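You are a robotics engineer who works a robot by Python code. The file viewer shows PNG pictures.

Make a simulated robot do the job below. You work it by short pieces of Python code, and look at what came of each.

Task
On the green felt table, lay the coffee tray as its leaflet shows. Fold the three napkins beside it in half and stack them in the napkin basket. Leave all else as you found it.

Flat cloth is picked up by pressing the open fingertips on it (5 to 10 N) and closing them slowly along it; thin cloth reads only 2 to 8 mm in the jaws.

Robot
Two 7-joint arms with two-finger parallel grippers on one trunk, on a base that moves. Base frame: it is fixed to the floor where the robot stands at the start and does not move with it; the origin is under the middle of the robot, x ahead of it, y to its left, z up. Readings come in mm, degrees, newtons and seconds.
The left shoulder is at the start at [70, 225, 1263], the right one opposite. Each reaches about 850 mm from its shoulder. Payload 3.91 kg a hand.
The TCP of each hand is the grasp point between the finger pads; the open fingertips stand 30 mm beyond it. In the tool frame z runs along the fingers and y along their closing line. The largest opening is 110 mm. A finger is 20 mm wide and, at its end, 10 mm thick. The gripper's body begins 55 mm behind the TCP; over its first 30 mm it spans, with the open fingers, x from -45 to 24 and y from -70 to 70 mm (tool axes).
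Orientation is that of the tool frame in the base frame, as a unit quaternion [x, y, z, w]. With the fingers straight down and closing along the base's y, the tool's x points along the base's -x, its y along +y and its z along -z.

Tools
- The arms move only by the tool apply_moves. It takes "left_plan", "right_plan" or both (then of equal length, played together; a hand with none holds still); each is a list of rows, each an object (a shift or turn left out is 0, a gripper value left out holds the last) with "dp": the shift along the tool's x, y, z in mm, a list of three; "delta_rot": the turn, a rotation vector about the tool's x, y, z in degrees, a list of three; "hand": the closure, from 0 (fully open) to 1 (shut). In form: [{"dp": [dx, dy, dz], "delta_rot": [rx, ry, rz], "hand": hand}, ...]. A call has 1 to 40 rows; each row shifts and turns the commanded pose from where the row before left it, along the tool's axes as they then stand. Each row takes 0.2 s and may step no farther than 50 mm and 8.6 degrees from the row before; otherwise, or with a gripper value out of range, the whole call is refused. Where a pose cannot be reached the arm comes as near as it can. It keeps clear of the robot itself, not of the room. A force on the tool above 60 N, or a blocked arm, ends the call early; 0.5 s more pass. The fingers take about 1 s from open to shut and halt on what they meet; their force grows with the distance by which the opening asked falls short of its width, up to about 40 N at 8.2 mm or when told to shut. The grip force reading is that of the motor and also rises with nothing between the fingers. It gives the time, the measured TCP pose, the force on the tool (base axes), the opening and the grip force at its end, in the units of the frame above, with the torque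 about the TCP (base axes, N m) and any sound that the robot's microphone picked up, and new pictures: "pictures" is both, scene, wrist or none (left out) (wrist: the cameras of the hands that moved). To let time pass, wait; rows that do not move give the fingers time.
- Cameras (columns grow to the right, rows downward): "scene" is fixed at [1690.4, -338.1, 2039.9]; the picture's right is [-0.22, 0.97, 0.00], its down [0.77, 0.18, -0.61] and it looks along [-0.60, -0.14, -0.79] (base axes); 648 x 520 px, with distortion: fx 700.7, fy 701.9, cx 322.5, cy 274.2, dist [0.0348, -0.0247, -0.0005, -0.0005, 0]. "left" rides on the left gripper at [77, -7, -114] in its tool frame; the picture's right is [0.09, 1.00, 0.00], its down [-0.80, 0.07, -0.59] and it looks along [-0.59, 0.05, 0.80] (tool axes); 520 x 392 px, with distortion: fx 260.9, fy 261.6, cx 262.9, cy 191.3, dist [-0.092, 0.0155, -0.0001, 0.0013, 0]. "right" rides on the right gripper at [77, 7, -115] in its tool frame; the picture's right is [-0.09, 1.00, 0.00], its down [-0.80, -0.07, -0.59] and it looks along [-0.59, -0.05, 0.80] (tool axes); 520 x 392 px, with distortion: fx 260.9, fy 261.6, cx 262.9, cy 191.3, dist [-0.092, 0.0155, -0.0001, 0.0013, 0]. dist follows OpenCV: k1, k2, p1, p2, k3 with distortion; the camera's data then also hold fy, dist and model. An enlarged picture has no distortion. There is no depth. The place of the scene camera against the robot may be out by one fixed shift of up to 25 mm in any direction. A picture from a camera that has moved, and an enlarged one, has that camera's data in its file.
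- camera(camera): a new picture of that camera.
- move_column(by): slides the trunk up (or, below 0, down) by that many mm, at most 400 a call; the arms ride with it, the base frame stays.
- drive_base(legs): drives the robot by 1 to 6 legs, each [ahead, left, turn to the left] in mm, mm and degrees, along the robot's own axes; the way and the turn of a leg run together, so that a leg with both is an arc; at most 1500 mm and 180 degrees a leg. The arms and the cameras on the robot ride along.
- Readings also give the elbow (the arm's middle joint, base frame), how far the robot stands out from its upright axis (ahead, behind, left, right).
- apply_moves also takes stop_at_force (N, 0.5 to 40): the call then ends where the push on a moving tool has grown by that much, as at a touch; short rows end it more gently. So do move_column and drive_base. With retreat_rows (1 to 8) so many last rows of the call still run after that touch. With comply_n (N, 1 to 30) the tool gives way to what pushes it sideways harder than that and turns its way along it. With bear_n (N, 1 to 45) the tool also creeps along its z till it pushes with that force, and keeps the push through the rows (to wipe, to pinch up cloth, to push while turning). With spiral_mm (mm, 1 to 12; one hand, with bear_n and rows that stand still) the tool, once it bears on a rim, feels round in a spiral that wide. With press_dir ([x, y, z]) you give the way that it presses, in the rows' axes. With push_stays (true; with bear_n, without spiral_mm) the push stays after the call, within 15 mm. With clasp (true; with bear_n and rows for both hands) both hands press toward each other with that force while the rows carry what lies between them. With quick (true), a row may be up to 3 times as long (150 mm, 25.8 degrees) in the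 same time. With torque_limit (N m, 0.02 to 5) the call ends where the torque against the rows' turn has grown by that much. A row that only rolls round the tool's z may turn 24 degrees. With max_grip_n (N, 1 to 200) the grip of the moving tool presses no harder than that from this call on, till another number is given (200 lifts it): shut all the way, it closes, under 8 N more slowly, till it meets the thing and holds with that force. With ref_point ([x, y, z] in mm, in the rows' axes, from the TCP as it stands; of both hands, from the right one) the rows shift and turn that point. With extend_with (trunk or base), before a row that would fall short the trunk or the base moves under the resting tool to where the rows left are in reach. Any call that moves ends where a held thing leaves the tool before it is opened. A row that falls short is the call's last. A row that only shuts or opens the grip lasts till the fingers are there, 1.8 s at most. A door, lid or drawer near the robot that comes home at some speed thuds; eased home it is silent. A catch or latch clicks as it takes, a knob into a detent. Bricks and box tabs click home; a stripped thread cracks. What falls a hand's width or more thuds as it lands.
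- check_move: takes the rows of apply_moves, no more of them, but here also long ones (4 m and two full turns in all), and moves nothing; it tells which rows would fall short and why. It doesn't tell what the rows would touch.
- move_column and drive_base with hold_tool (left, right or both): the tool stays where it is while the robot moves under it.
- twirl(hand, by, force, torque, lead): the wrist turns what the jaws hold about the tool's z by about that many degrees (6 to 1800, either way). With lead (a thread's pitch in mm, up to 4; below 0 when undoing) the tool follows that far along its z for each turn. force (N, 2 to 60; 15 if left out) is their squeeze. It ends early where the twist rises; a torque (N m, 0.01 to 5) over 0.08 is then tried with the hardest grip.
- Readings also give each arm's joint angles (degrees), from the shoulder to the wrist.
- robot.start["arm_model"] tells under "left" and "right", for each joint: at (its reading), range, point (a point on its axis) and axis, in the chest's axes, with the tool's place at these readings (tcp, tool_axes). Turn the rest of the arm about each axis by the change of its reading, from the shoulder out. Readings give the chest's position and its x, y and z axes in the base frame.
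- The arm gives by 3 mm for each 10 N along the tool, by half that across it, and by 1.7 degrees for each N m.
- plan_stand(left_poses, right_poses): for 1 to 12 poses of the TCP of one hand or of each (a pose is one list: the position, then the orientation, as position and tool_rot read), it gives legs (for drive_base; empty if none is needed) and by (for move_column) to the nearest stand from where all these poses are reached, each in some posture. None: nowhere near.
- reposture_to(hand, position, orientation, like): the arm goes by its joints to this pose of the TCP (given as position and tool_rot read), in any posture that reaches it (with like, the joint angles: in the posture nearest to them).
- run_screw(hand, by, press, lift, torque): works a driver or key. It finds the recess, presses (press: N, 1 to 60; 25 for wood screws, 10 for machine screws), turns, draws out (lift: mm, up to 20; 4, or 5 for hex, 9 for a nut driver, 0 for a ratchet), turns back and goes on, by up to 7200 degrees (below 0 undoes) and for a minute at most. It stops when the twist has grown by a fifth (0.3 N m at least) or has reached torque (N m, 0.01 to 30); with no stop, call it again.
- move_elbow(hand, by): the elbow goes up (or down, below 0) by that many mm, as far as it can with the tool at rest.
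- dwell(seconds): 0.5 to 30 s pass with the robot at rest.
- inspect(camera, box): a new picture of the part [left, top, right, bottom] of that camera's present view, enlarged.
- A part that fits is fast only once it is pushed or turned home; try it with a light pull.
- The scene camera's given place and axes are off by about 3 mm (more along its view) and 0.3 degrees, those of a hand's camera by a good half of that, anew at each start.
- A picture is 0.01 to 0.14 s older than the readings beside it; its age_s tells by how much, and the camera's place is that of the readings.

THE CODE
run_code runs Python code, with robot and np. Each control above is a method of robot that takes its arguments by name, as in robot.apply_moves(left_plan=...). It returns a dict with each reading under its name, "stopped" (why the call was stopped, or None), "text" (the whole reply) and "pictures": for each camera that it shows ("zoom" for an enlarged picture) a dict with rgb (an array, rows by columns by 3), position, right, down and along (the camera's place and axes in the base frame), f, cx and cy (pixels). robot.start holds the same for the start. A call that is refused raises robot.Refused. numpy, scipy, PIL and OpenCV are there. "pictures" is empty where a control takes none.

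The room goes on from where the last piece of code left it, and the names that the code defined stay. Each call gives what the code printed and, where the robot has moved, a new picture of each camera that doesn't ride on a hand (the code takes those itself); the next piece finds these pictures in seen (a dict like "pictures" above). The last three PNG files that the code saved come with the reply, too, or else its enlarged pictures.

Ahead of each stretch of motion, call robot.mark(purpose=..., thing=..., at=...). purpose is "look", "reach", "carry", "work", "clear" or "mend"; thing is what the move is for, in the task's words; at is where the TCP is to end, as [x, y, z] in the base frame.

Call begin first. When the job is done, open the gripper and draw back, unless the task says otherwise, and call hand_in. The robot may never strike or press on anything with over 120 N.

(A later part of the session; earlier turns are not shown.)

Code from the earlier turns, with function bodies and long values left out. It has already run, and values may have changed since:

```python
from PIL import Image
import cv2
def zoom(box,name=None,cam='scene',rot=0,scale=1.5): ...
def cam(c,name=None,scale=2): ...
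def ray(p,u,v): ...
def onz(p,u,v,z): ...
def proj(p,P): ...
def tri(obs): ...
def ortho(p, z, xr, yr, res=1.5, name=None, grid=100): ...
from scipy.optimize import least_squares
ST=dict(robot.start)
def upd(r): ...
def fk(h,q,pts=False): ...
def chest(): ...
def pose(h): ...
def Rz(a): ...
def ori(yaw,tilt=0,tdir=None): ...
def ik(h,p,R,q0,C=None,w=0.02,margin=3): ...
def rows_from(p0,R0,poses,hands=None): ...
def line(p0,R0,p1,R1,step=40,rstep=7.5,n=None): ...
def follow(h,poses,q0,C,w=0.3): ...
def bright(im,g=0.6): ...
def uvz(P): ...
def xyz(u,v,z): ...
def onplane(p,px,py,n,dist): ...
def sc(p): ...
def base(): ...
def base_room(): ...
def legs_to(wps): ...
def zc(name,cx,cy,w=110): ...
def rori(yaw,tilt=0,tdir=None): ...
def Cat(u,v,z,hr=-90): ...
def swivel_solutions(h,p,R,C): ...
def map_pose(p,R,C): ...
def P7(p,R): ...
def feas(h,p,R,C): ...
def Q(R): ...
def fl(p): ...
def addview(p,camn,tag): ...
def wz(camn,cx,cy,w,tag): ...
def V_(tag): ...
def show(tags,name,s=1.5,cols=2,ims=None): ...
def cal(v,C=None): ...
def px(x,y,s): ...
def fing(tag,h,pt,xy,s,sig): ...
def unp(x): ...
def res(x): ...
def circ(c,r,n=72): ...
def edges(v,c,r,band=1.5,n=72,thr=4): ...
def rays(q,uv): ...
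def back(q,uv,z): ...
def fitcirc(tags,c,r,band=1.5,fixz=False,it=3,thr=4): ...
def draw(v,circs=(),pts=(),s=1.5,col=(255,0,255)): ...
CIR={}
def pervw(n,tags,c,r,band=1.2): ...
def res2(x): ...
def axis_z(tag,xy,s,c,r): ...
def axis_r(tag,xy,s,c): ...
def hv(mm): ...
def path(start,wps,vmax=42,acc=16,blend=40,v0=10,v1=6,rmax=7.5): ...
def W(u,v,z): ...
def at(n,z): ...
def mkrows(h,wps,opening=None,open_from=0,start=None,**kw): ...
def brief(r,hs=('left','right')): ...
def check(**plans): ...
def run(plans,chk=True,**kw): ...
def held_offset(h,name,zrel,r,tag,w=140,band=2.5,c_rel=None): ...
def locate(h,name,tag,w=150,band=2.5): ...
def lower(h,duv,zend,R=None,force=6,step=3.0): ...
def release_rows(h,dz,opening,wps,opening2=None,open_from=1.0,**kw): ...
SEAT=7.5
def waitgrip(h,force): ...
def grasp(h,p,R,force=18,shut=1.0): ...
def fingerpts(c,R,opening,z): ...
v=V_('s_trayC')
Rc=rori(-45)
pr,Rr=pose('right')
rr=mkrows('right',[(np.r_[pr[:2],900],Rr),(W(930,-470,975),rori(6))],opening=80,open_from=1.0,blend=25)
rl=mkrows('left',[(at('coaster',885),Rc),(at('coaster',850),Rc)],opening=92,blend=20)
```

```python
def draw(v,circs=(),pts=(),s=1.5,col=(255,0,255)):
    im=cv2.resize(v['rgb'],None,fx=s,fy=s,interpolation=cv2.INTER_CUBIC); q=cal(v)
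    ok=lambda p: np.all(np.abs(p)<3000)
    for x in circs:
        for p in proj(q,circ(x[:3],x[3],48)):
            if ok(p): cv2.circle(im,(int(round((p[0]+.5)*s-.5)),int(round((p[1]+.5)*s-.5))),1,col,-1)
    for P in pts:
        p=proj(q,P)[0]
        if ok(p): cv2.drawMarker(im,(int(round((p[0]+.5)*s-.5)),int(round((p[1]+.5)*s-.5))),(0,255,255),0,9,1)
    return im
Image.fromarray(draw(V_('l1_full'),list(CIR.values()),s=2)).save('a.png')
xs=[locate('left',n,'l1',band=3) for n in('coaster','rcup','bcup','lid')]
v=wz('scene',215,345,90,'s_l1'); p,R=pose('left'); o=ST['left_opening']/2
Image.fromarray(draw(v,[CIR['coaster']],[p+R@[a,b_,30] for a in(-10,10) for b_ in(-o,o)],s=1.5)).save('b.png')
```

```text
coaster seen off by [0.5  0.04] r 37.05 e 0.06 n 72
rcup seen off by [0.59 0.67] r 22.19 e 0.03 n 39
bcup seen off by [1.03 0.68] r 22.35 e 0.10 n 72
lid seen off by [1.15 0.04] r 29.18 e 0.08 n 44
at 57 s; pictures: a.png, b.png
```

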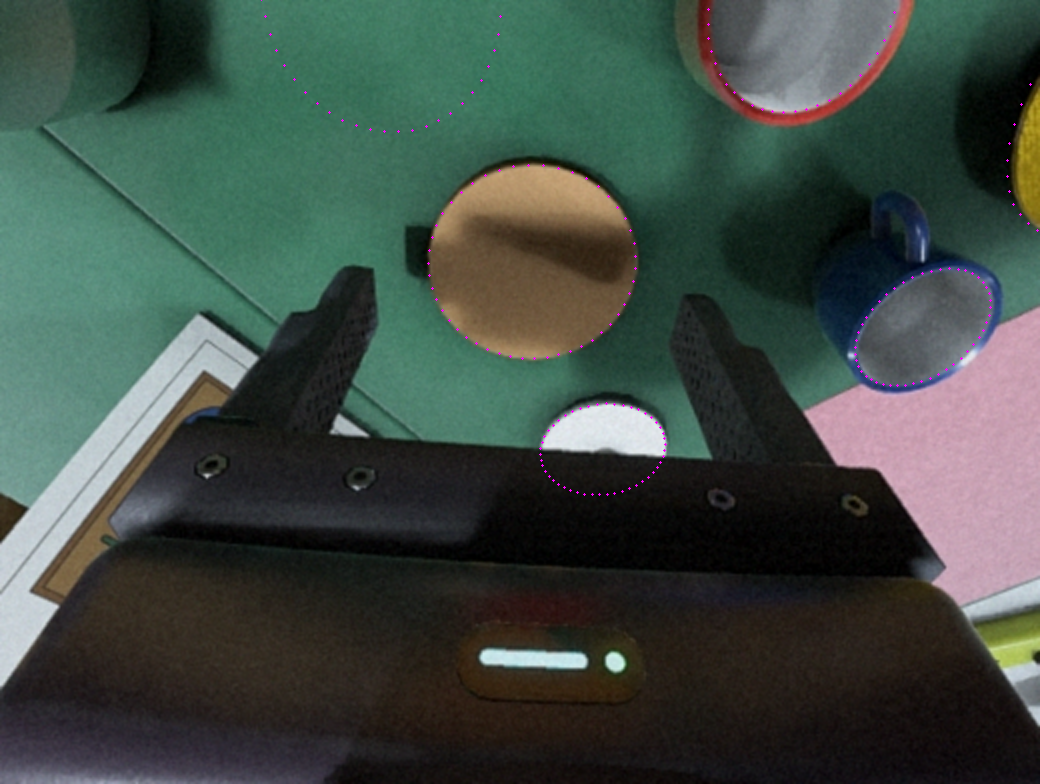

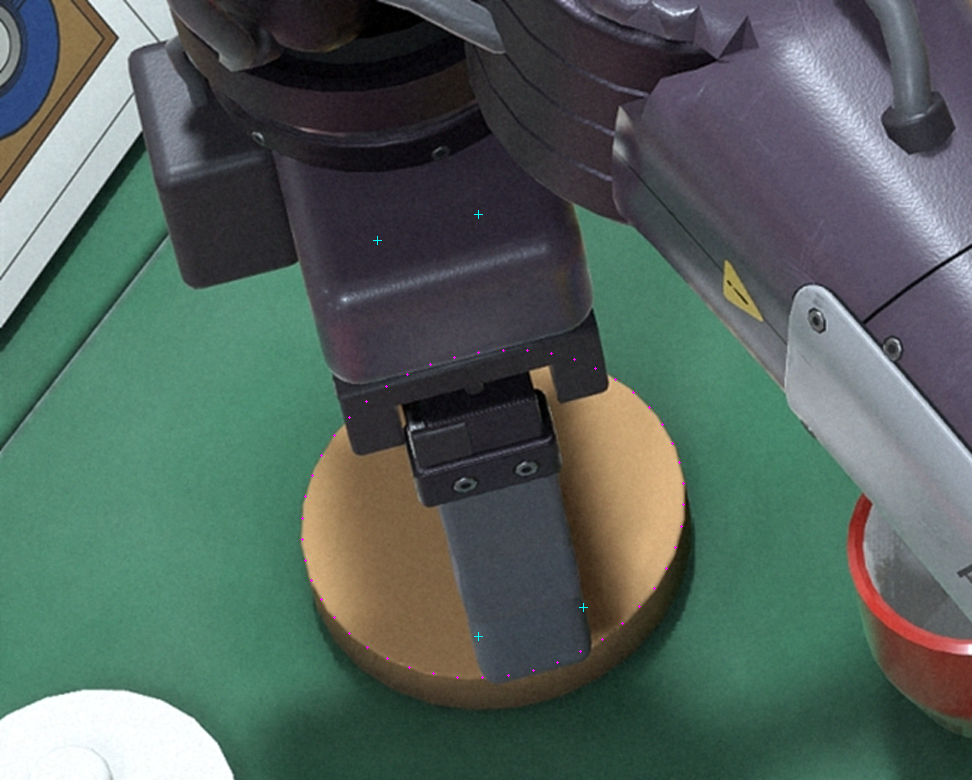

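```python
tp=at('coaster',815)+xyz(0.3,0,0)
r=run({'left':mkrows('left',[(tp,Rc)],vmax=20)},chk=False)
r=grasp('left',tp,Rc,force=16)
assert ST['left_grip_force']>8 and 66<ST['left_opening']<76
zg=pose('left')[0][2]
xh=held_offset('left','coaster',791-zg,36.9,'h3a',w=190)
p,R=pose('left'); off=R.T@(np.r_[xh[:2],p[2]]-p)
tgt=at('pCoaster',zg+SEAT+11)-Rc@off
robot.mark(purpose='carry',thing='coaster',at=fl(at('pCoaster',zg+SEAT)))
rows=mkrows('left',[(p+[0,0,72],R),(tgt+[0,0,45],Rc),(tgt,Rc)],blend=25)
r=run({'left':rows}); print(len(rows),'err',uvz(pose('left')[0]-tgt))
xh=held_offset('left','coaster',791-zg,36.9,'h3',w=190)
xs=[locate('left',n,'h3') for n in('pRed',)]
print('held - pocket',uvz(xh[:3]-CIR['pCoaster'][:3]))
Image.fromarray(draw(V_('h3_full'),list(CIR.values())+[xh],s=2)).save('a.png')
v=wz('scene',333,445,90,'s_h3'); Image.fromarray(draw(v,[CIR['pCoaster'],xh],s=1.5)).save('b.png')
```

```text
left uvz [1138.37 -462.92  814.4 ] yaw -44.7 tilt 0.4 open 92.2 grip 0.0 F [-1.8, -1.2, 0.7] q [24.2, -7.3, -21.6, 70.5, 21.9, -95.7, 47.0] elbow [1254. -122.  991.]
t 58.2 stopped: None []
left uvz [1137.5  -463.56  815.6 ] yaw -45.2 tilt 0.3 open 71.6 grip 13.6 F [-0.9, -1.4, 2.2] q [24.2, -7.6, -21.0, 70.5, 21.6, -95.7, 46.5] elbow [1253. -121.  992.]
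t 59.7 stopped: None []
grip 13.6 open 71.6
err [-0.42 -0.17  0.6 ]
coaster held at [1137.4  -463.46  791.  ] r 37.13 e 0.06 n 72 tool frame [ 0.14  0.11 24.6 ]
left uvz [1211.77 -152.45  835.2 ] yaw -45.1 tilt 0.3 open 71.6 grip 12.9 F [-0.5, -2.4, 0.7] q [-35.8, 15.9, -21.3, 134.9, -2.1, -95.8, 74.1] elbow [1379.  170. 1007.]
t 63.6 stopped: None []
12 err [-0.12 -1.23  1.1 ]
coaster held at [1211.51 -152.37  810.6 ] r 37.08 e 0.11 n 71 tool frame [ 0.21  0.01 24.6 ]
pRed seen off by [-0.1   0.65] r 27.31 e 0.08 n 53
held - pocket [-0.29 -1.24 20.84]
at 64 s; pictures: scene, a.png, b.png
```

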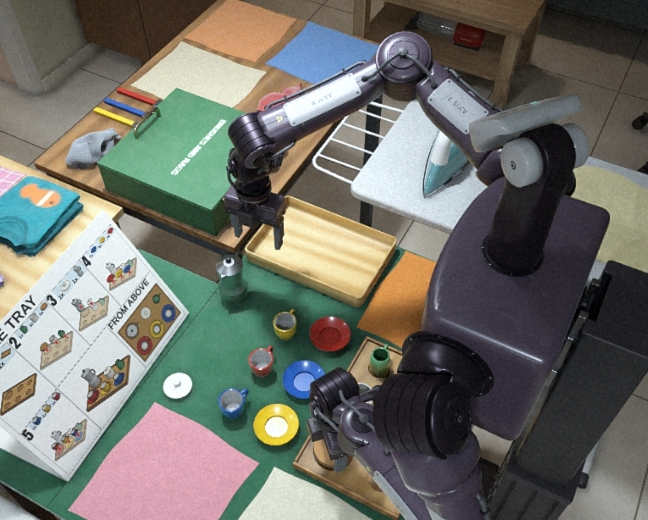

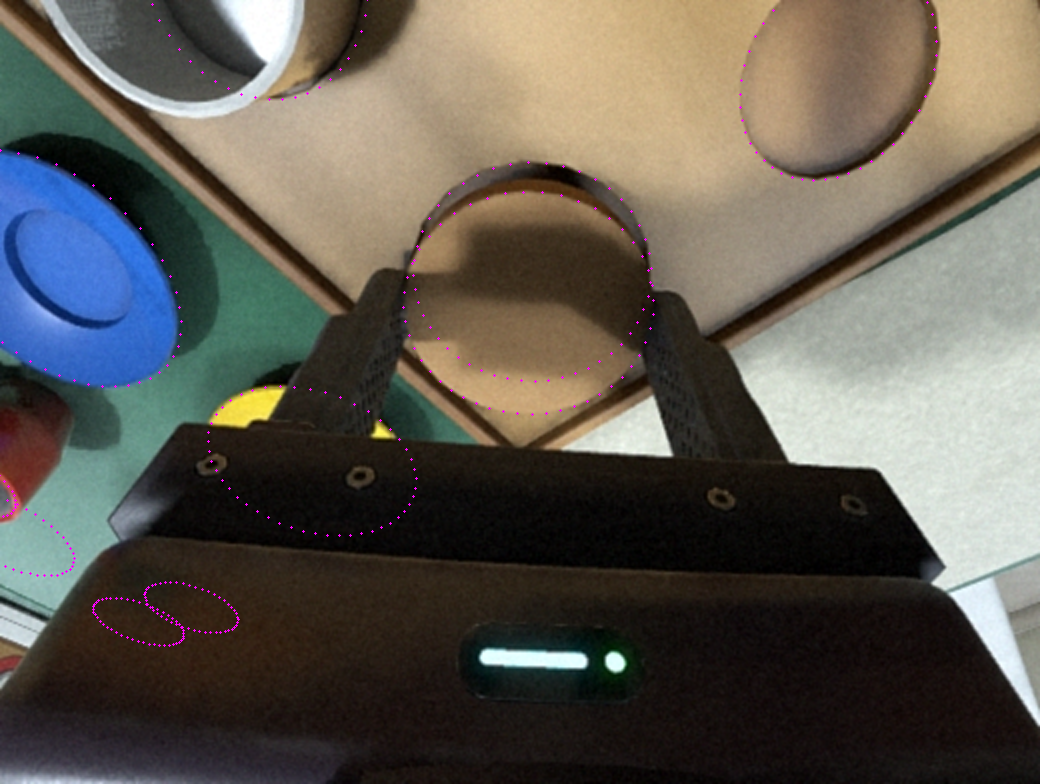

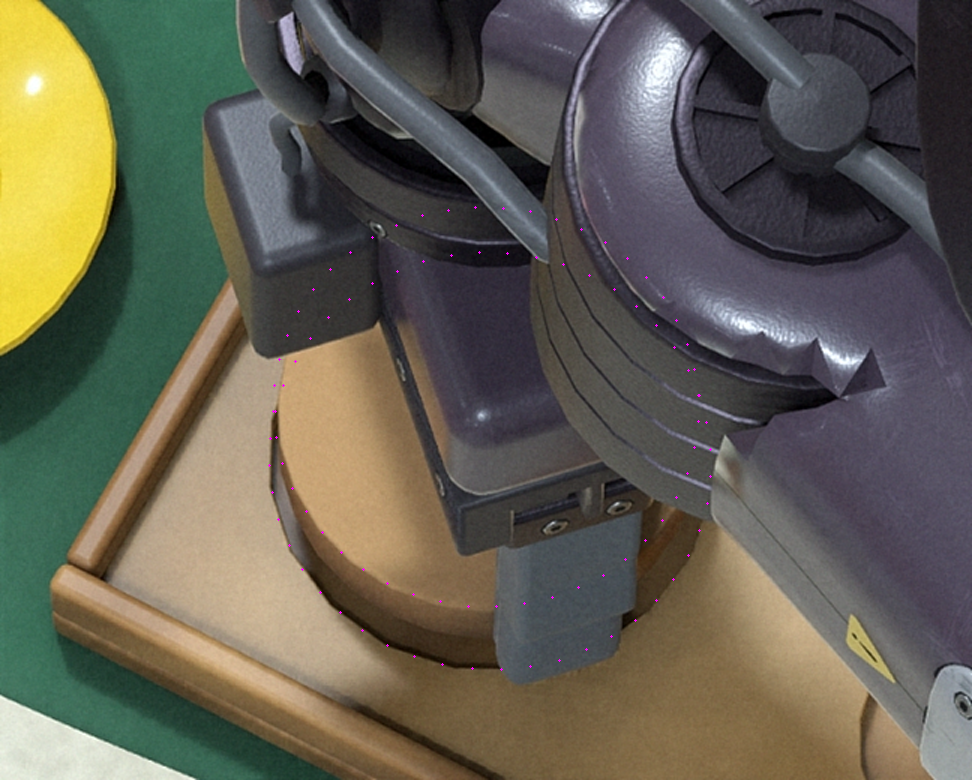

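```python
def arcfit(tag,c,r,a0,a1,band=3,thr=1.5,n=180):
    """centre of a circle of known radius and height from the arc between room azimuths a0..a1"""
    v=V_(tag); q=cal(v); c=np.array(c[:3],float)
    for k in range(3):
        e=edges(v,c,r,band if k==0 else 1.5,n=n,thr=thr); P=back(q,e,c[2]); d=np.array([uvz(p_-c) for p_ in P]); a=np.degrees(np.arctan2(d[:,1],d[:,0]))
        m=((a-a0)%360)<((a1-a0)%360 or 360)
        s=least_squares(lambda w:np.linalg.norm(P[m,:2]-w,axis=1)-r,c[:2],loss='cauchy',f_scale=.25); c[:2]=s.x
    return c,float(np.median(np.abs(s.fun))),int(m.sum())
c,e,n=arcfit('s_h3',xh,36.8,-75,20); print('coaster by scene - pocket',uvz(c-CIR['pCoaster'][:3]),e,n)
c,e,n=arcfit('s_h3',CIR['pCoaster'],39,-90,20,band=1.5); print('pocket by scene',uvz(c-CIR['pCoaster'][:3]),e,n)
v=wz('left',265,125,150,'h3b'); c,e,n=arcfit('h3b',CIR['pCoaster'],39,75,195,band=2); print('pocket by wrist',uvz(c-CIR['pCoaster'][:3]),e,n)
Image.fromarray(draw(v,[np.r_[c,39],xh],s=1.5)).save('a.png')
```

```text
coaster by scene - pocket [ 0.35 -0.31 20.84] 0.07706476950936292 47
pocket by scene [-0.09 -0.15  0.  ] 0.15538431272609898 53
pocket by wrist [-0.39 -0.08  0.  ] 0.12417498070146848 60
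at 64 s; pictures: a.png
```

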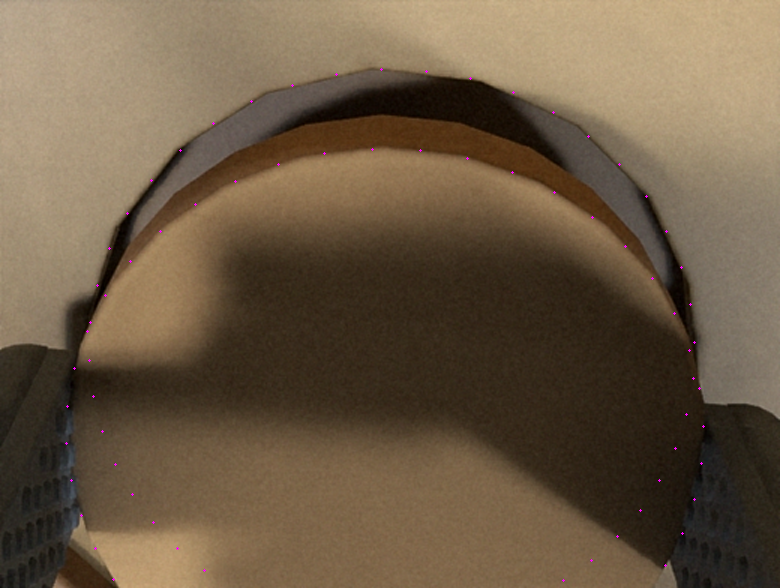

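```python
r=lower('left',(-0.2,0.8),zg+SEAT-3); print('seat',pose('left')[0][2]-zg)
v=wz('left',265,135,150,'h3c'); Image.fromarray(draw(v,[CIR['pCoaster']],s=1.5)).save('a.png')
```

```text
left uvz [1210.72 -151.18  823.4 ] yaw -45.1 tilt 0.3 open 71.6 grip 12.9 F [0.5, -2.1, 2.4] q [-35.8, 16.4, -21.7, 133.1, -1.9, -93.9, 74.6] elbow [1382.  169. 1008.]
t 65.5 stopped: stopped in row 6 (left hand): the force on the tool changed by as much as was asked; the commanded pose now lies on the row's line, as far along as the tool got ["stopped in row 6 (left hand): the force on the tool changed by as much as was asked; the commanded pose now lies on the row's line, as far along as the tool got"]
xy err [-0.85  0.48]
seat 7.7999999999999545
at 66 s; pictures: scene, a.png
```

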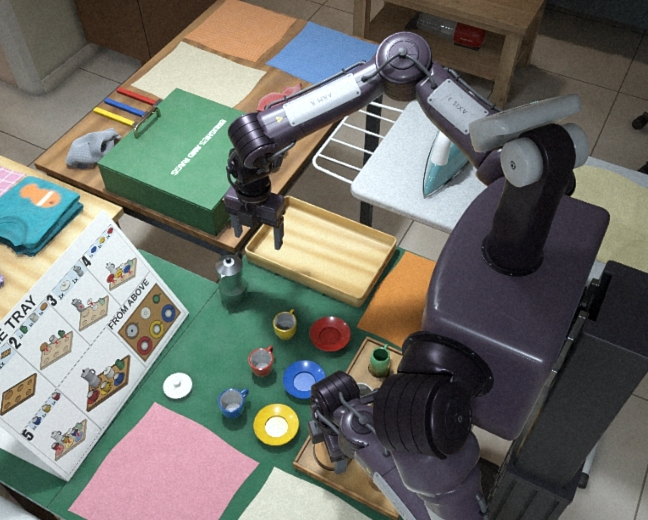

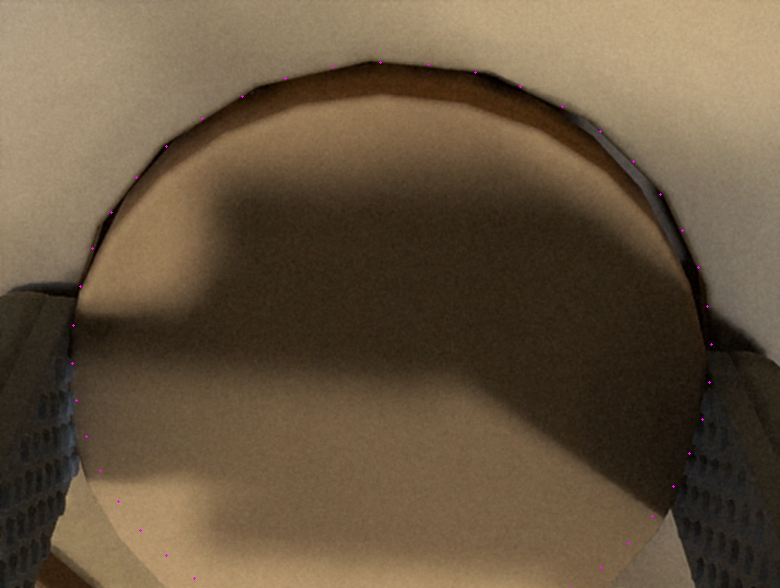

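```python
robot.mark(purpose='clear',thing='coaster',at=fl(pose('left')[0]+[0,0,45]))
r=run({'left':[{'hand':hv(83)}]},chk=False)
p,R=pose('left'); Rl=rori(-45)
robot.mark(purpose='reach',thing='sugar bowl lid',at=fl(at('lid',824.5)))
rows=mkrows('left',[(np.r_[p[:2],878],R),(at('lid',875),Rl),(at('lid',826),Rl)],opening=34,open_from=1.0,blend=22)
r=run({'left':rows}); print('err',uvz(pose('left')[0]-at('lid',826)))
v=addview(cam('left'),'left','l2_full'); x=locate('left','lid','l2',band=3)
Image.fromarray(draw(V_('l2lid'),[x],[np.r_[x[:2],803.3]],s=1.5)).save('a.png')
v=wz('scene',345,430,110,'s_l2'); Image.fromarray(draw(v,[CIR['pCoaster'],np.r_[CIR['pCoaster'][:2],798.7,36.8],np.r_[CIR['pSugar'][:2],827.3,28]],s=1.5)).save('b.png')
```

```text
left uvz [1210.64 -151.3   823.1 ] yaw -44.9 tilt 0.1 open 82.4 grip 0.0 F [-1.0, -2.1, 2.0] q [-35.7, 16.3, -21.7, 133.0, -1.8, -94.0, 74.7] elbow [1382.  169. 1007.]
t 66.8 stopped: None []
left uvz [1229.9  -495.75  824.9 ] yaw -45.0 tilt 0.3 open 34.6 grip 0.0 F [-0.9, -1.3, 1.6] q [26.6, -3.3, -6.4, 70.0, 0.6, -96.7, 52.4] elbow [1281. -135.  995.]
t 69.9 stopped: None []
err [ 0.77  0.99 -1.1 ]
lid seen off by [0.42 0.32] r 29.16 e 0.08 n 63
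at 70 s; pictures: scene, a.png, b.png
```

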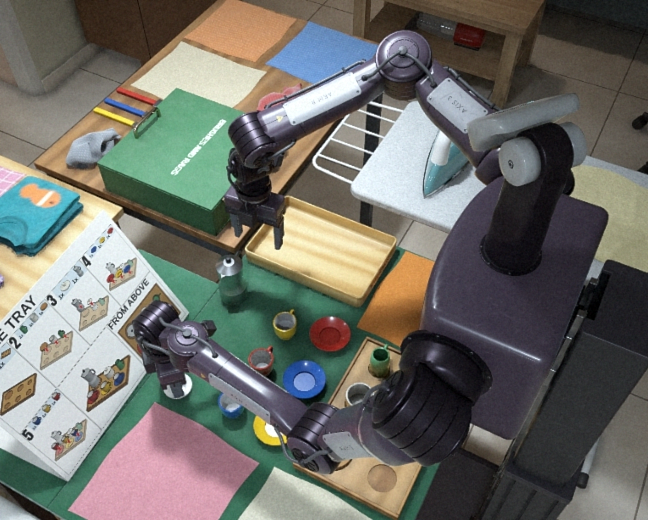

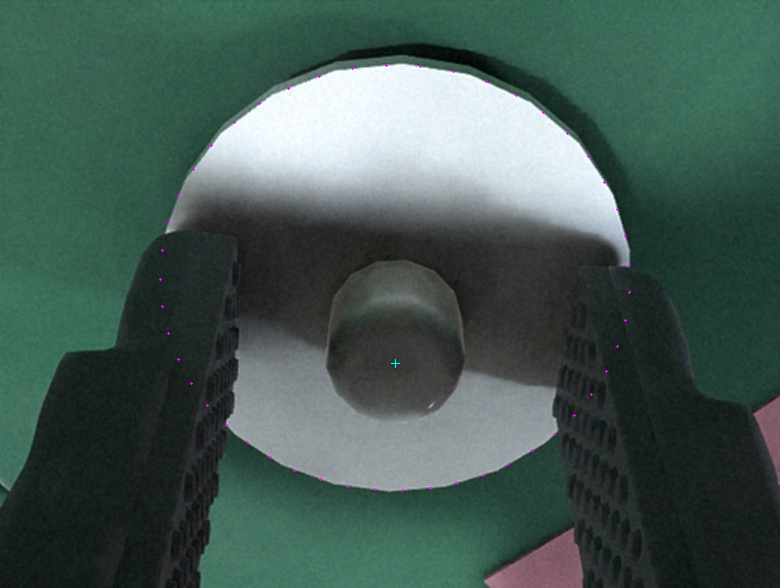

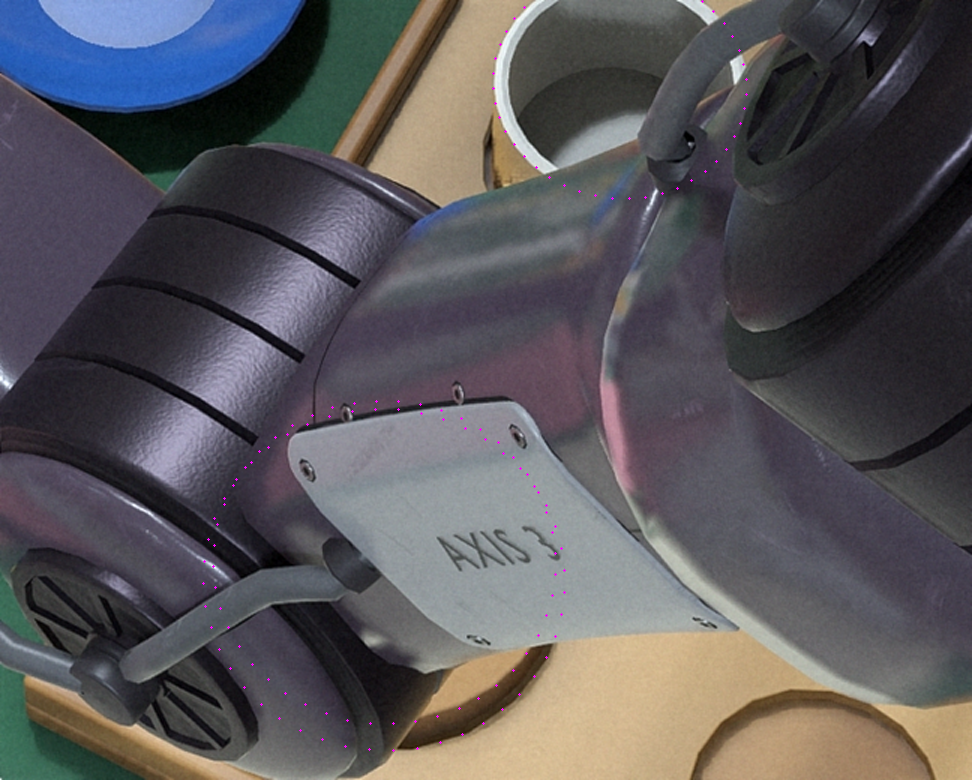

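```python
r=grasp('left',at('lid',824.3)+xyz(0.3,0.3,0),Rl,force=15)
assert ST['left_grip_force']>8 and 10<ST['left_opening']<17
zg=pose('left')[0][2]
xh=held_offset('left','lid',787.3-zg,29.1,'h4a',w=150)
p,R=pose('left'); off=R.T@(np.r_[xh[:2],p[2]]-p)
CIR['sugarT']=np.r_[CIR['pSugar'][:2],827.3,28]
tgt=at('sugarT',zg+57)-Rl@off
robot.mark(purpose='carry',thing='sugar bowl lid',at=fl(at('sugarT',zg+43)))
rows=mkrows('left',[(p+[0,0,68],R),(tgt+[0,0,8],Rl),(tgt,Rl)],blend=[28,15])
r=run({'left':rows}); print(len(rows),'err',uvz(pose('left')[0]-tgt))
xh=held_offset('left','lid',787.3-zg,29.1,'h4',w=150)
print('held - bowl',uvz(xh[:3]-CIR['sugarT'][:3]))
Image.fromarray(draw(V_('h4'),[CIR['sugarT'],xh],s=1.5)).save('a.png')
Image.fromarray(draw(V_('h4_full'),[CIR[k] for k in('sugarT','pYellow','pRed','pCoaster','bs','ys')],s=2)).save('b.png')
```

```text
left uvz [1229.71 -496.62  825.1 ] yaw -45.0 tilt 0.4 open 16.6 grip 0.1 F [-1.0, -1.1, 1.1] q [26.8, -3.1, -7.0, 69.9, 0.8, -96.6, 52.7] elbow [1281. -136.  995.]
t 71.2 stopped: None []
grip 11.7 open 14.8
err [-0.03 -0.16  0.8 ]
lid held at [1229.71 -496.12  787.3 ] r 29.16 e 0.09 n 62 tool frame [ 0.14  0.29 37.8 ]
left uvz [1100.19 -148.77  880.3 ] yaw -45.0 tilt 0.1 open 14.8 grip 11.9 F [-0.9, -2.0, 1.1] q [-13.6, 15.7, -48.3, 130.8, -0.9, -109.9, 96.9] elbow [1370.   71.  966.]
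t 74.9 stopped: None []
13 err [ 0.73  1.32 -1.8 ]
lid held at [1100.05 -148.8   842.5 ] r 29.17 e 0.10 n 60 tool frame [ 0.12 -0.06 37.8 ]
held - bowl [ 0.27  0.82 15.2 ]
at 75 s; pictures: scene, a.png, b.png
```

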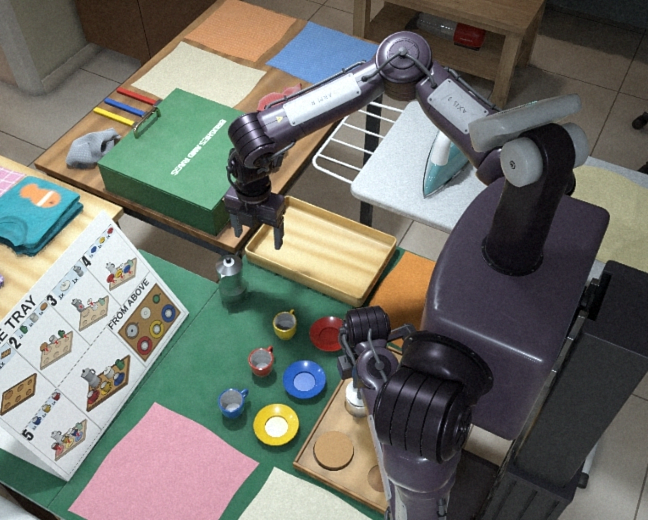

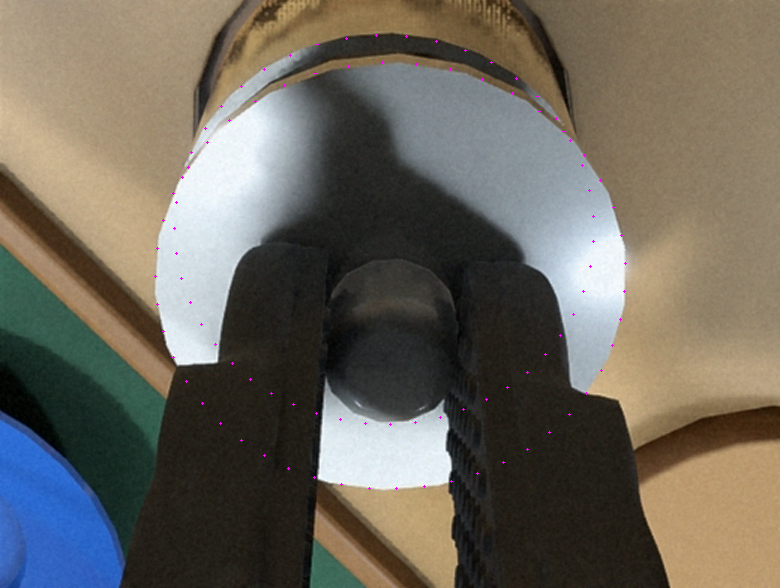

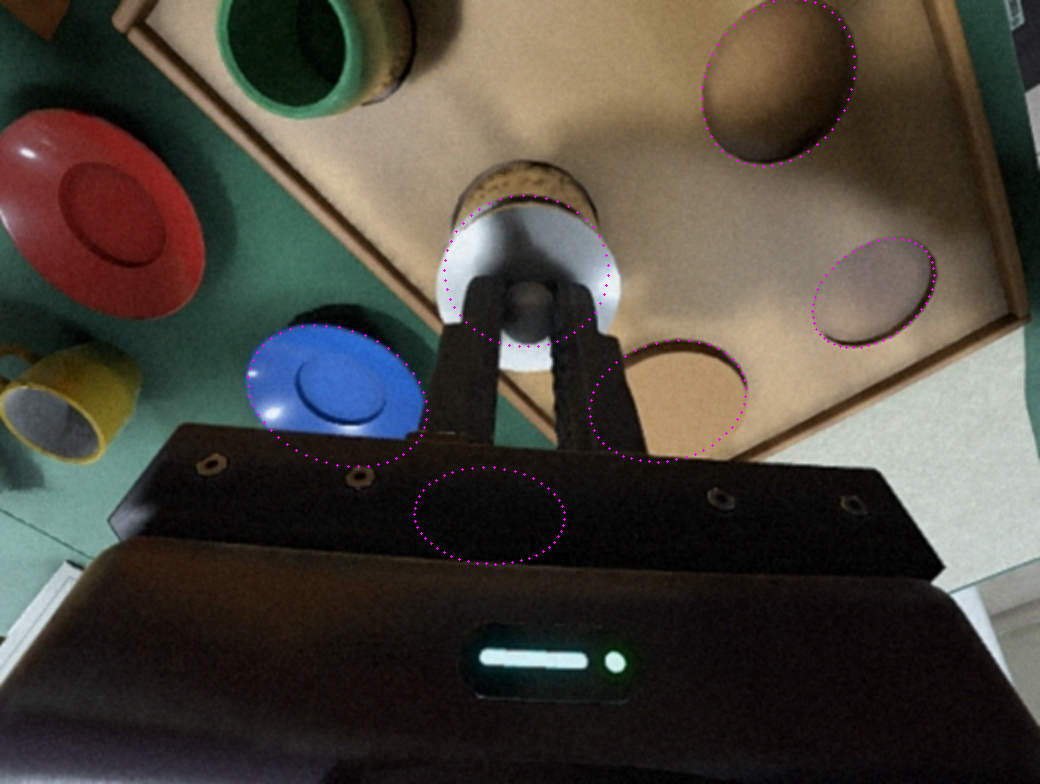

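```python
r=lower('left',(-0.3,-0.6),zg+39); print('rise',pose('left')[0][2]-zg)
v=wz('scene',358,395,60,'s_h4b'); Image.fromarray(draw(v,[CIR['sugarT']],s=1.5)).save('b.png')
```

```text
left uvz [1099.72 -150.13  867.9 ] yaw -44.8 tilt 0.6 open 14.8 grip 12.0 F [-0.6, -1.0, 2.4] q [-13.8, 16.5, -48.4, 129.3, -0.7, -107.3, 97.0] elbow [1374.   72.  967.]
t 76.8 stopped: stopped in row 6 (left hand): the force on the tool changed by as much as was asked; the commanded pose now lies on the row's line, as far along as the tool got ["stopped in row 6 (left hand): the force on the tool changed by as much as was asked; the commanded pose now lies on the row's line, as far along as the tool got"]
xy err [-0.17 -0.76]
rise 42.799999999999955
at 77 s; pictures: scene, b.png
```

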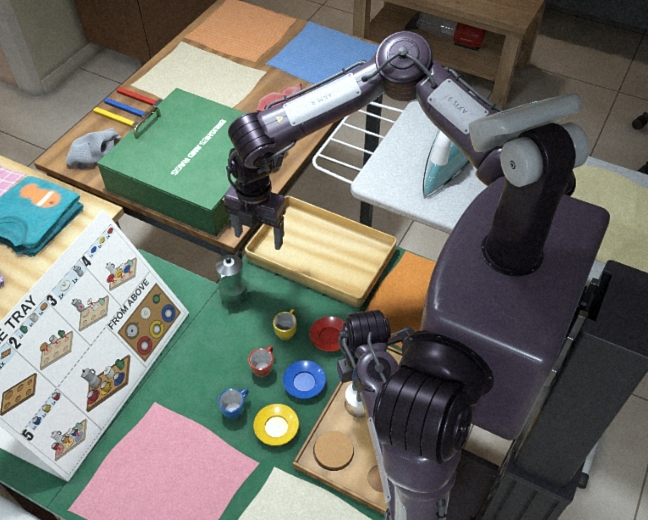

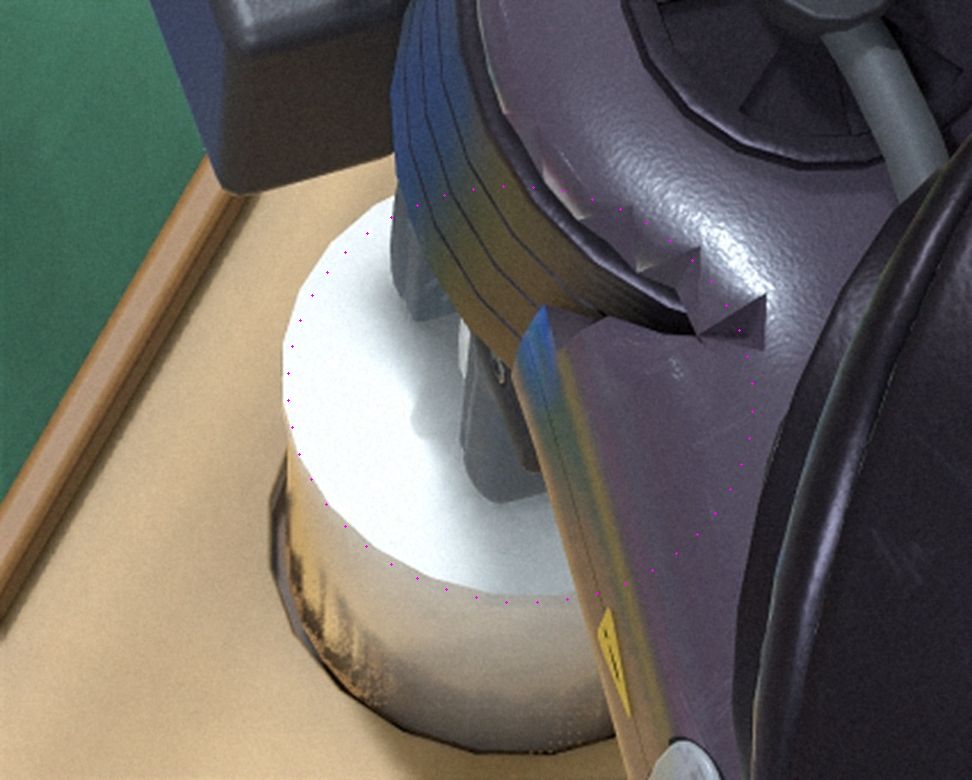

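```python
robot.mark(purpose='clear',thing='sugar bowl lid',at=fl(W(1440,-140,895)))
r=run({'left':[{'hand':hv(36)}]},chk=False)
p,R=pose('left'); Rm=rori(6)
rl=mkrows('left',[(np.r_[p[:2],892],R),(W(1440,-140,895),rori(-45))],blend=8)
rr=mkrows('right',[(at('moka',955),Rm),(at('moka',875),Rm)],blend=20,vmax=30)
robot.mark(purpose='reach',thing='coffee pot',at=fl(at('moka',875)))
r=run({'left':rl,'right':[{}]*2+rr}); print('err',uvz(pose('right')[0]-at('moka',875)))
v=addview(cam('right'),'right','r3_full'); x=locate('right','moka','r3',w=190,band=3)
Image.fromarray(draw(V_('r3_full'),[x],s=2)).save('a.png')
v=wz('scene',350,420,120,'s_r3'); Image.fromarray(draw(v,[CIR['pCoaster'],np.r_[CIR['pCoaster'][:2],798.7,36.8],np.r_[CIR['pSugar'][:2],830.2,29]],s=1.5)).save('b.png')
```

```text
left uvz [1100.01 -149.65  867.4 ] yaw -44.8 tilt 0.6 open 35.6 grip 0.1 F [-0.5, -0.4, 0.8] q [-13.9, 16.6, -48.4, 129.3, -0.7, -107.3, 97.0] elbow [1374.   72.  967.]
t 77.5 stopped: None []
Traceback (most recent call last):
  File "code60", line 7, in <module>
    r=run({'left':rl,'right':[{}]*2+rr}); print('err',uvz(pose('right')[0]-at('moka',875)))
  File "code36", line 41, in run
    if 'every row' not in t: raise RuntimeError(t)
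                             ^^^^^^^^^^^^^^^^^^^^^
RuntimeError: left hand would fall short: row 2, 3, 4, 5, 6, 7, 8, 9, 10, 11 (row 2: the arm would meet the robot's body; short by 17.0 mm and 0.0 degrees; another posture of the arm reaches the last pose; with extend_with the robot looks for a place from which the rows are in reach)
at 78 s; pictures: scene
```

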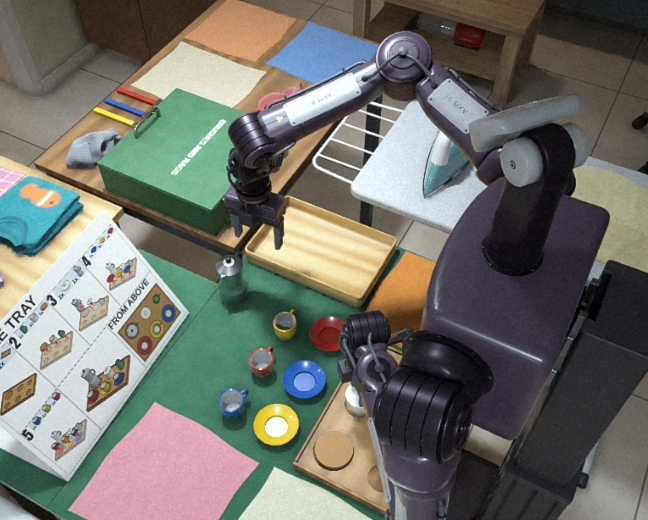

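```python
p,R=pose('left')
for w in ([(W(1110,-160,884),R),(W(1440,-170,885),rori(-45))],[(W(1130,-180,885),R),(W(1440,-170,885),rori(-45))],[(W(1130,-180,885),R),(W(1440,-170,885),rori(-20))],[(W(1130,-180,880),R),(W(1440,-170,870),rori(-20))]):
    rl=mkrows('left',w,blend=10); print(len(rl),check(left=rl))
print(check(right=rr))
```

```text
11 left hand would fall short: row 3, 4, 5, 6, 7, 8, 9, 10, 11 (row 3: the arm would meet the robot's body; short by 32.0 mm and 0.0 degrees; another posture of the arm reaches the last pose; with extend_with the robot looks for a place from which the rows are in reach)
11 left hand would fall short: row 9, 10, 11 (row 9: the arm would meet the robot's body; short by 38.0 mm and 0.0 degrees; another posture of the arm reaches the last pose; with extend_with the robot looks for a place from which the rows are in reach)
11 every row is in reach
11 every row is in reach
every row is in reach
at 78 s; pictures: scene
```

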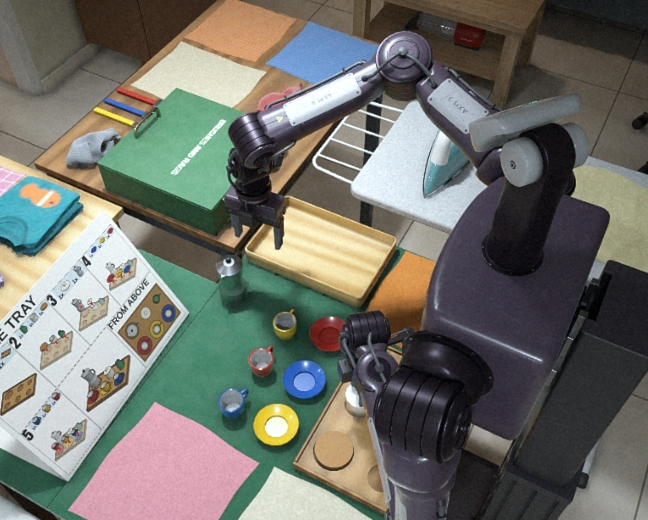

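```python
rl=mkrows('left',[(W(1130,-180,885),R),(W(1440,-170,885),rori(-20))],blend=10)
robot.mark(purpose='reach',thing='coffee pot',at=fl(at('moka',875)))
r=run({'left':rl,'right':[{}]*2+rr}); print('err',uvz(pose('right')[0]-at('moka',875)))
v=addview(cam('right'),'right','r3_full'); x=locate('right','moka','r3',w=190,band=3)
Image.fromarray(draw(V_('r3_full'),[x],s=2)).save('a.png')
v=wz('scene',350,420,120,'s_r3'); Image.fromarray(draw(v,[CIR['pCoaster'],np.r_[CIR['pCoaster'][:2],798.7,36.8],np.r_[CIR['pSugar'][:2],830.2,29]],s=1.5)).save('b.png')
```

```text
left uvz [1440.81 -171.82  885.6 ] yaw -20.2 tilt 0.3 open 35.6 grip 0.0 F [-2.0, -1.3, -0.3] q [-27.3, -4.6, 25.3, 135.4, 21.6, -110.0, 25.6] elbow [1288.  138.  979.]
right uvz [ 974.92 -520.68  875.  ] yaw 6.2 tilt 0.1 open 79.9 grip 0.0 F [-0.9, 0.1, 0.4] q [91.4, 3.3, -126.2, 49.0, -62.0, 23.8, 44.1] elbow [ 846. -277. 1250.]
t 80.9 stopped: None []
err [-0.6  -0.42  0.  ]
moka seen off by [ 1.88 -0.14] r 29.08 e 0.05 n 54
at 81 s; pictures: scene, a.png, b.png
```

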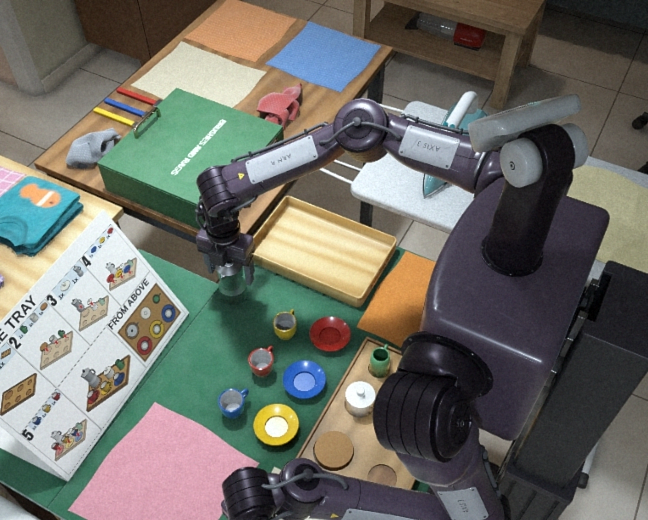

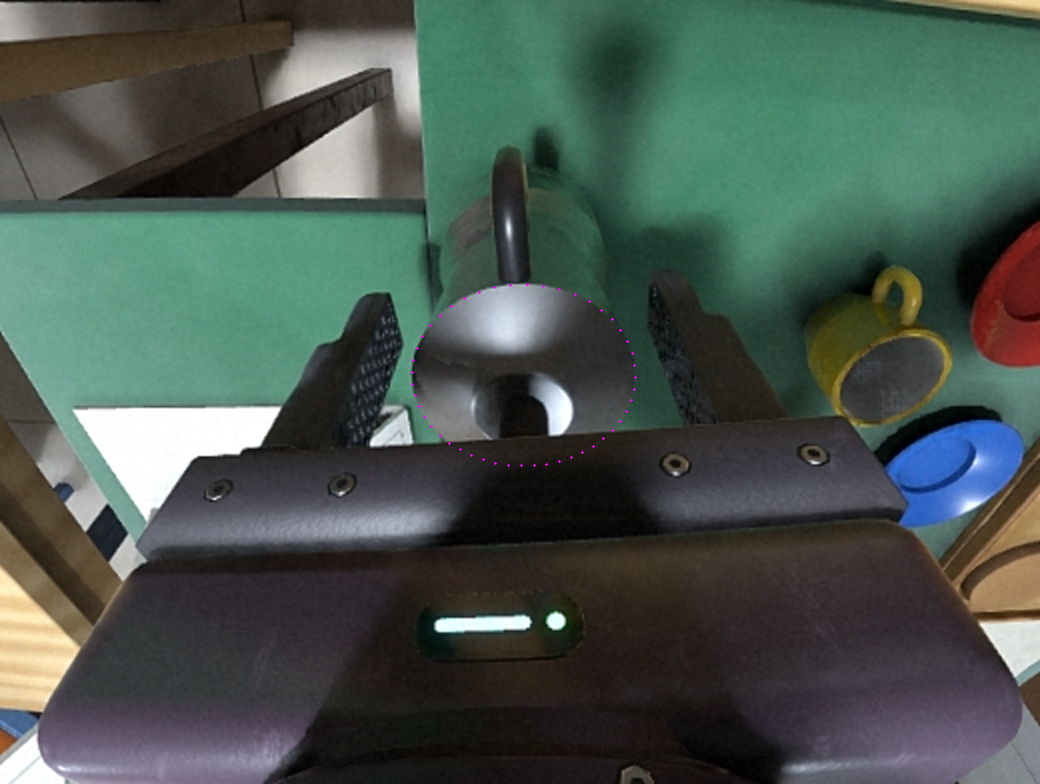

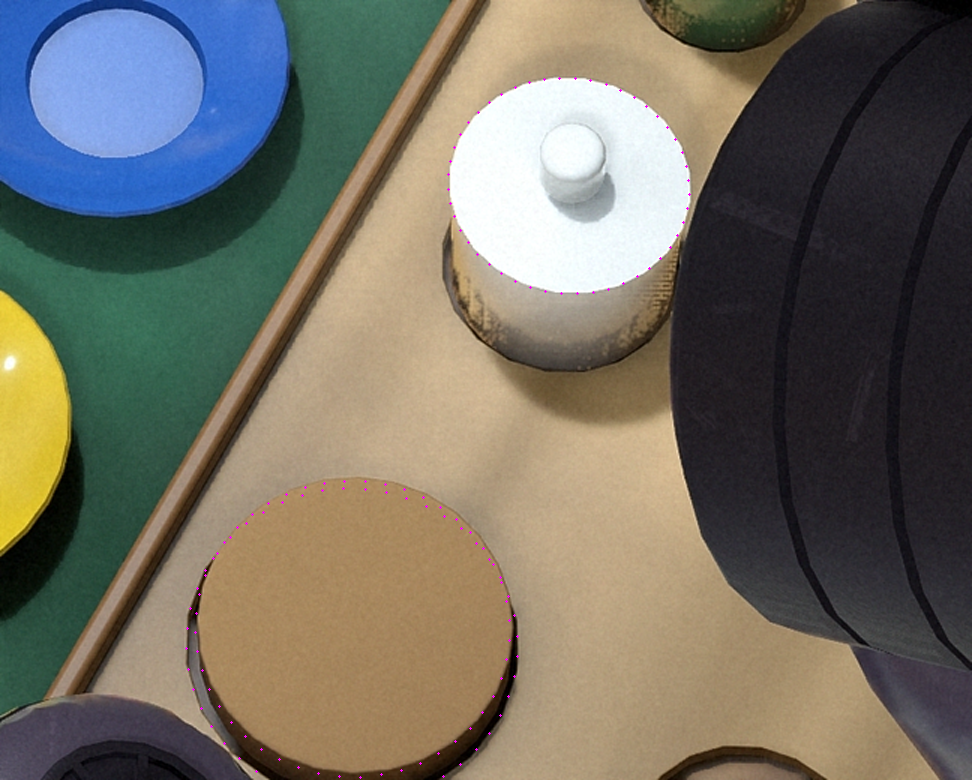

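```python
r=grasp('right',at('moka',875)+xyz(0.8,0,0),Rm,force=25)
assert ST['right_grip_force']>12 and 50<ST['right_opening']<60
zg=pose('right')[0][2]
xh=held_offset('right','moka',882.8-zg,29,'h5a',w=190)
p,R=pose('right'); off=R.T@(np.r_[xh[:2],p[2]]-p)
CIR['coasterT']=np.r_[CIR['pCoaster'][:2],798.7,36.8]+np.r_[xyz(-0.8,0,0),0]
Rq=rori(-0.8); tgt=at('coasterT',zg+21.2+10)-Rq@off
robot.mark(purpose='carry',thing='coffee pot',at=fl(at('coasterT',zg+21.2)))
rows=mkrows('right',[(p+[0,0,78],R),(tgt+[0,0,40],Rq),(tgt,Rq)],blend=30,vmax=38,acc=12)
r=run({'right':rows}); print(len(rows),'err',uvz(pose('right')[0]-tgt))
xh=held_offset('right','moka',882.8-zg,29,'h5',w=190)
print('held - coaster',uvz(xh[:3]-CIR['coasterT'][:3]))
Image.fromarray(draw(V_('h5_full'),[CIR[k] for k in('coasterT','pYellow','pRed','ys')]+[xh],s=2)).save('a.png')
v=wz('scene',333,430,100,'s_h5'); Image.fromarray(draw(v,[CIR['coasterT'],np.r_[xh[:2],xh[2]-103,31.3]],s=1.5)).save('b.png')
```

```text
right uvz [ 976.18 -520.36  875.1 ] yaw 5.8 tilt 0.2 open 57.2 grip 15.0 F [-1.2, 0.1, 0.2] q [91.4, 3.3, -125.9, 49.0, -62.2, 23.6, 44.6] elbow [ 847. -278. 1249.]
t 82.1 stopped: None []
grip 23.4 open 57.2
err [-0.19  0.1   0.1 ]
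moka held at [ 977.75 -520.41  882.8 ] r 29.13 e 0.09 n 53 tool frame [-1.58 -0.41 -7.7 ]
right uvz [1210.02 -149.7   905.8 ] yaw -0.6 tilt 0.1 open 57.2 grip 23.2 F [-1.0, -1.1, -1.4] q [95.9, -19.4, -109.0, 101.2, -68.5, 1.4, 119.7] elbow [ 965. -254. 1276.]
t 86.4 stopped: None []
17 err [ 0.61  1.   -0.5 ]
moka held at [1211.42 -150.06  913.5 ] r 29.13 e 0.10 n 50 tool frame [-1.38 -0.35 -7.7 ]
held - coaster [  0.42   1.07 114.8 ]
at 86 s; pictures: scene, a.png, b.png
```

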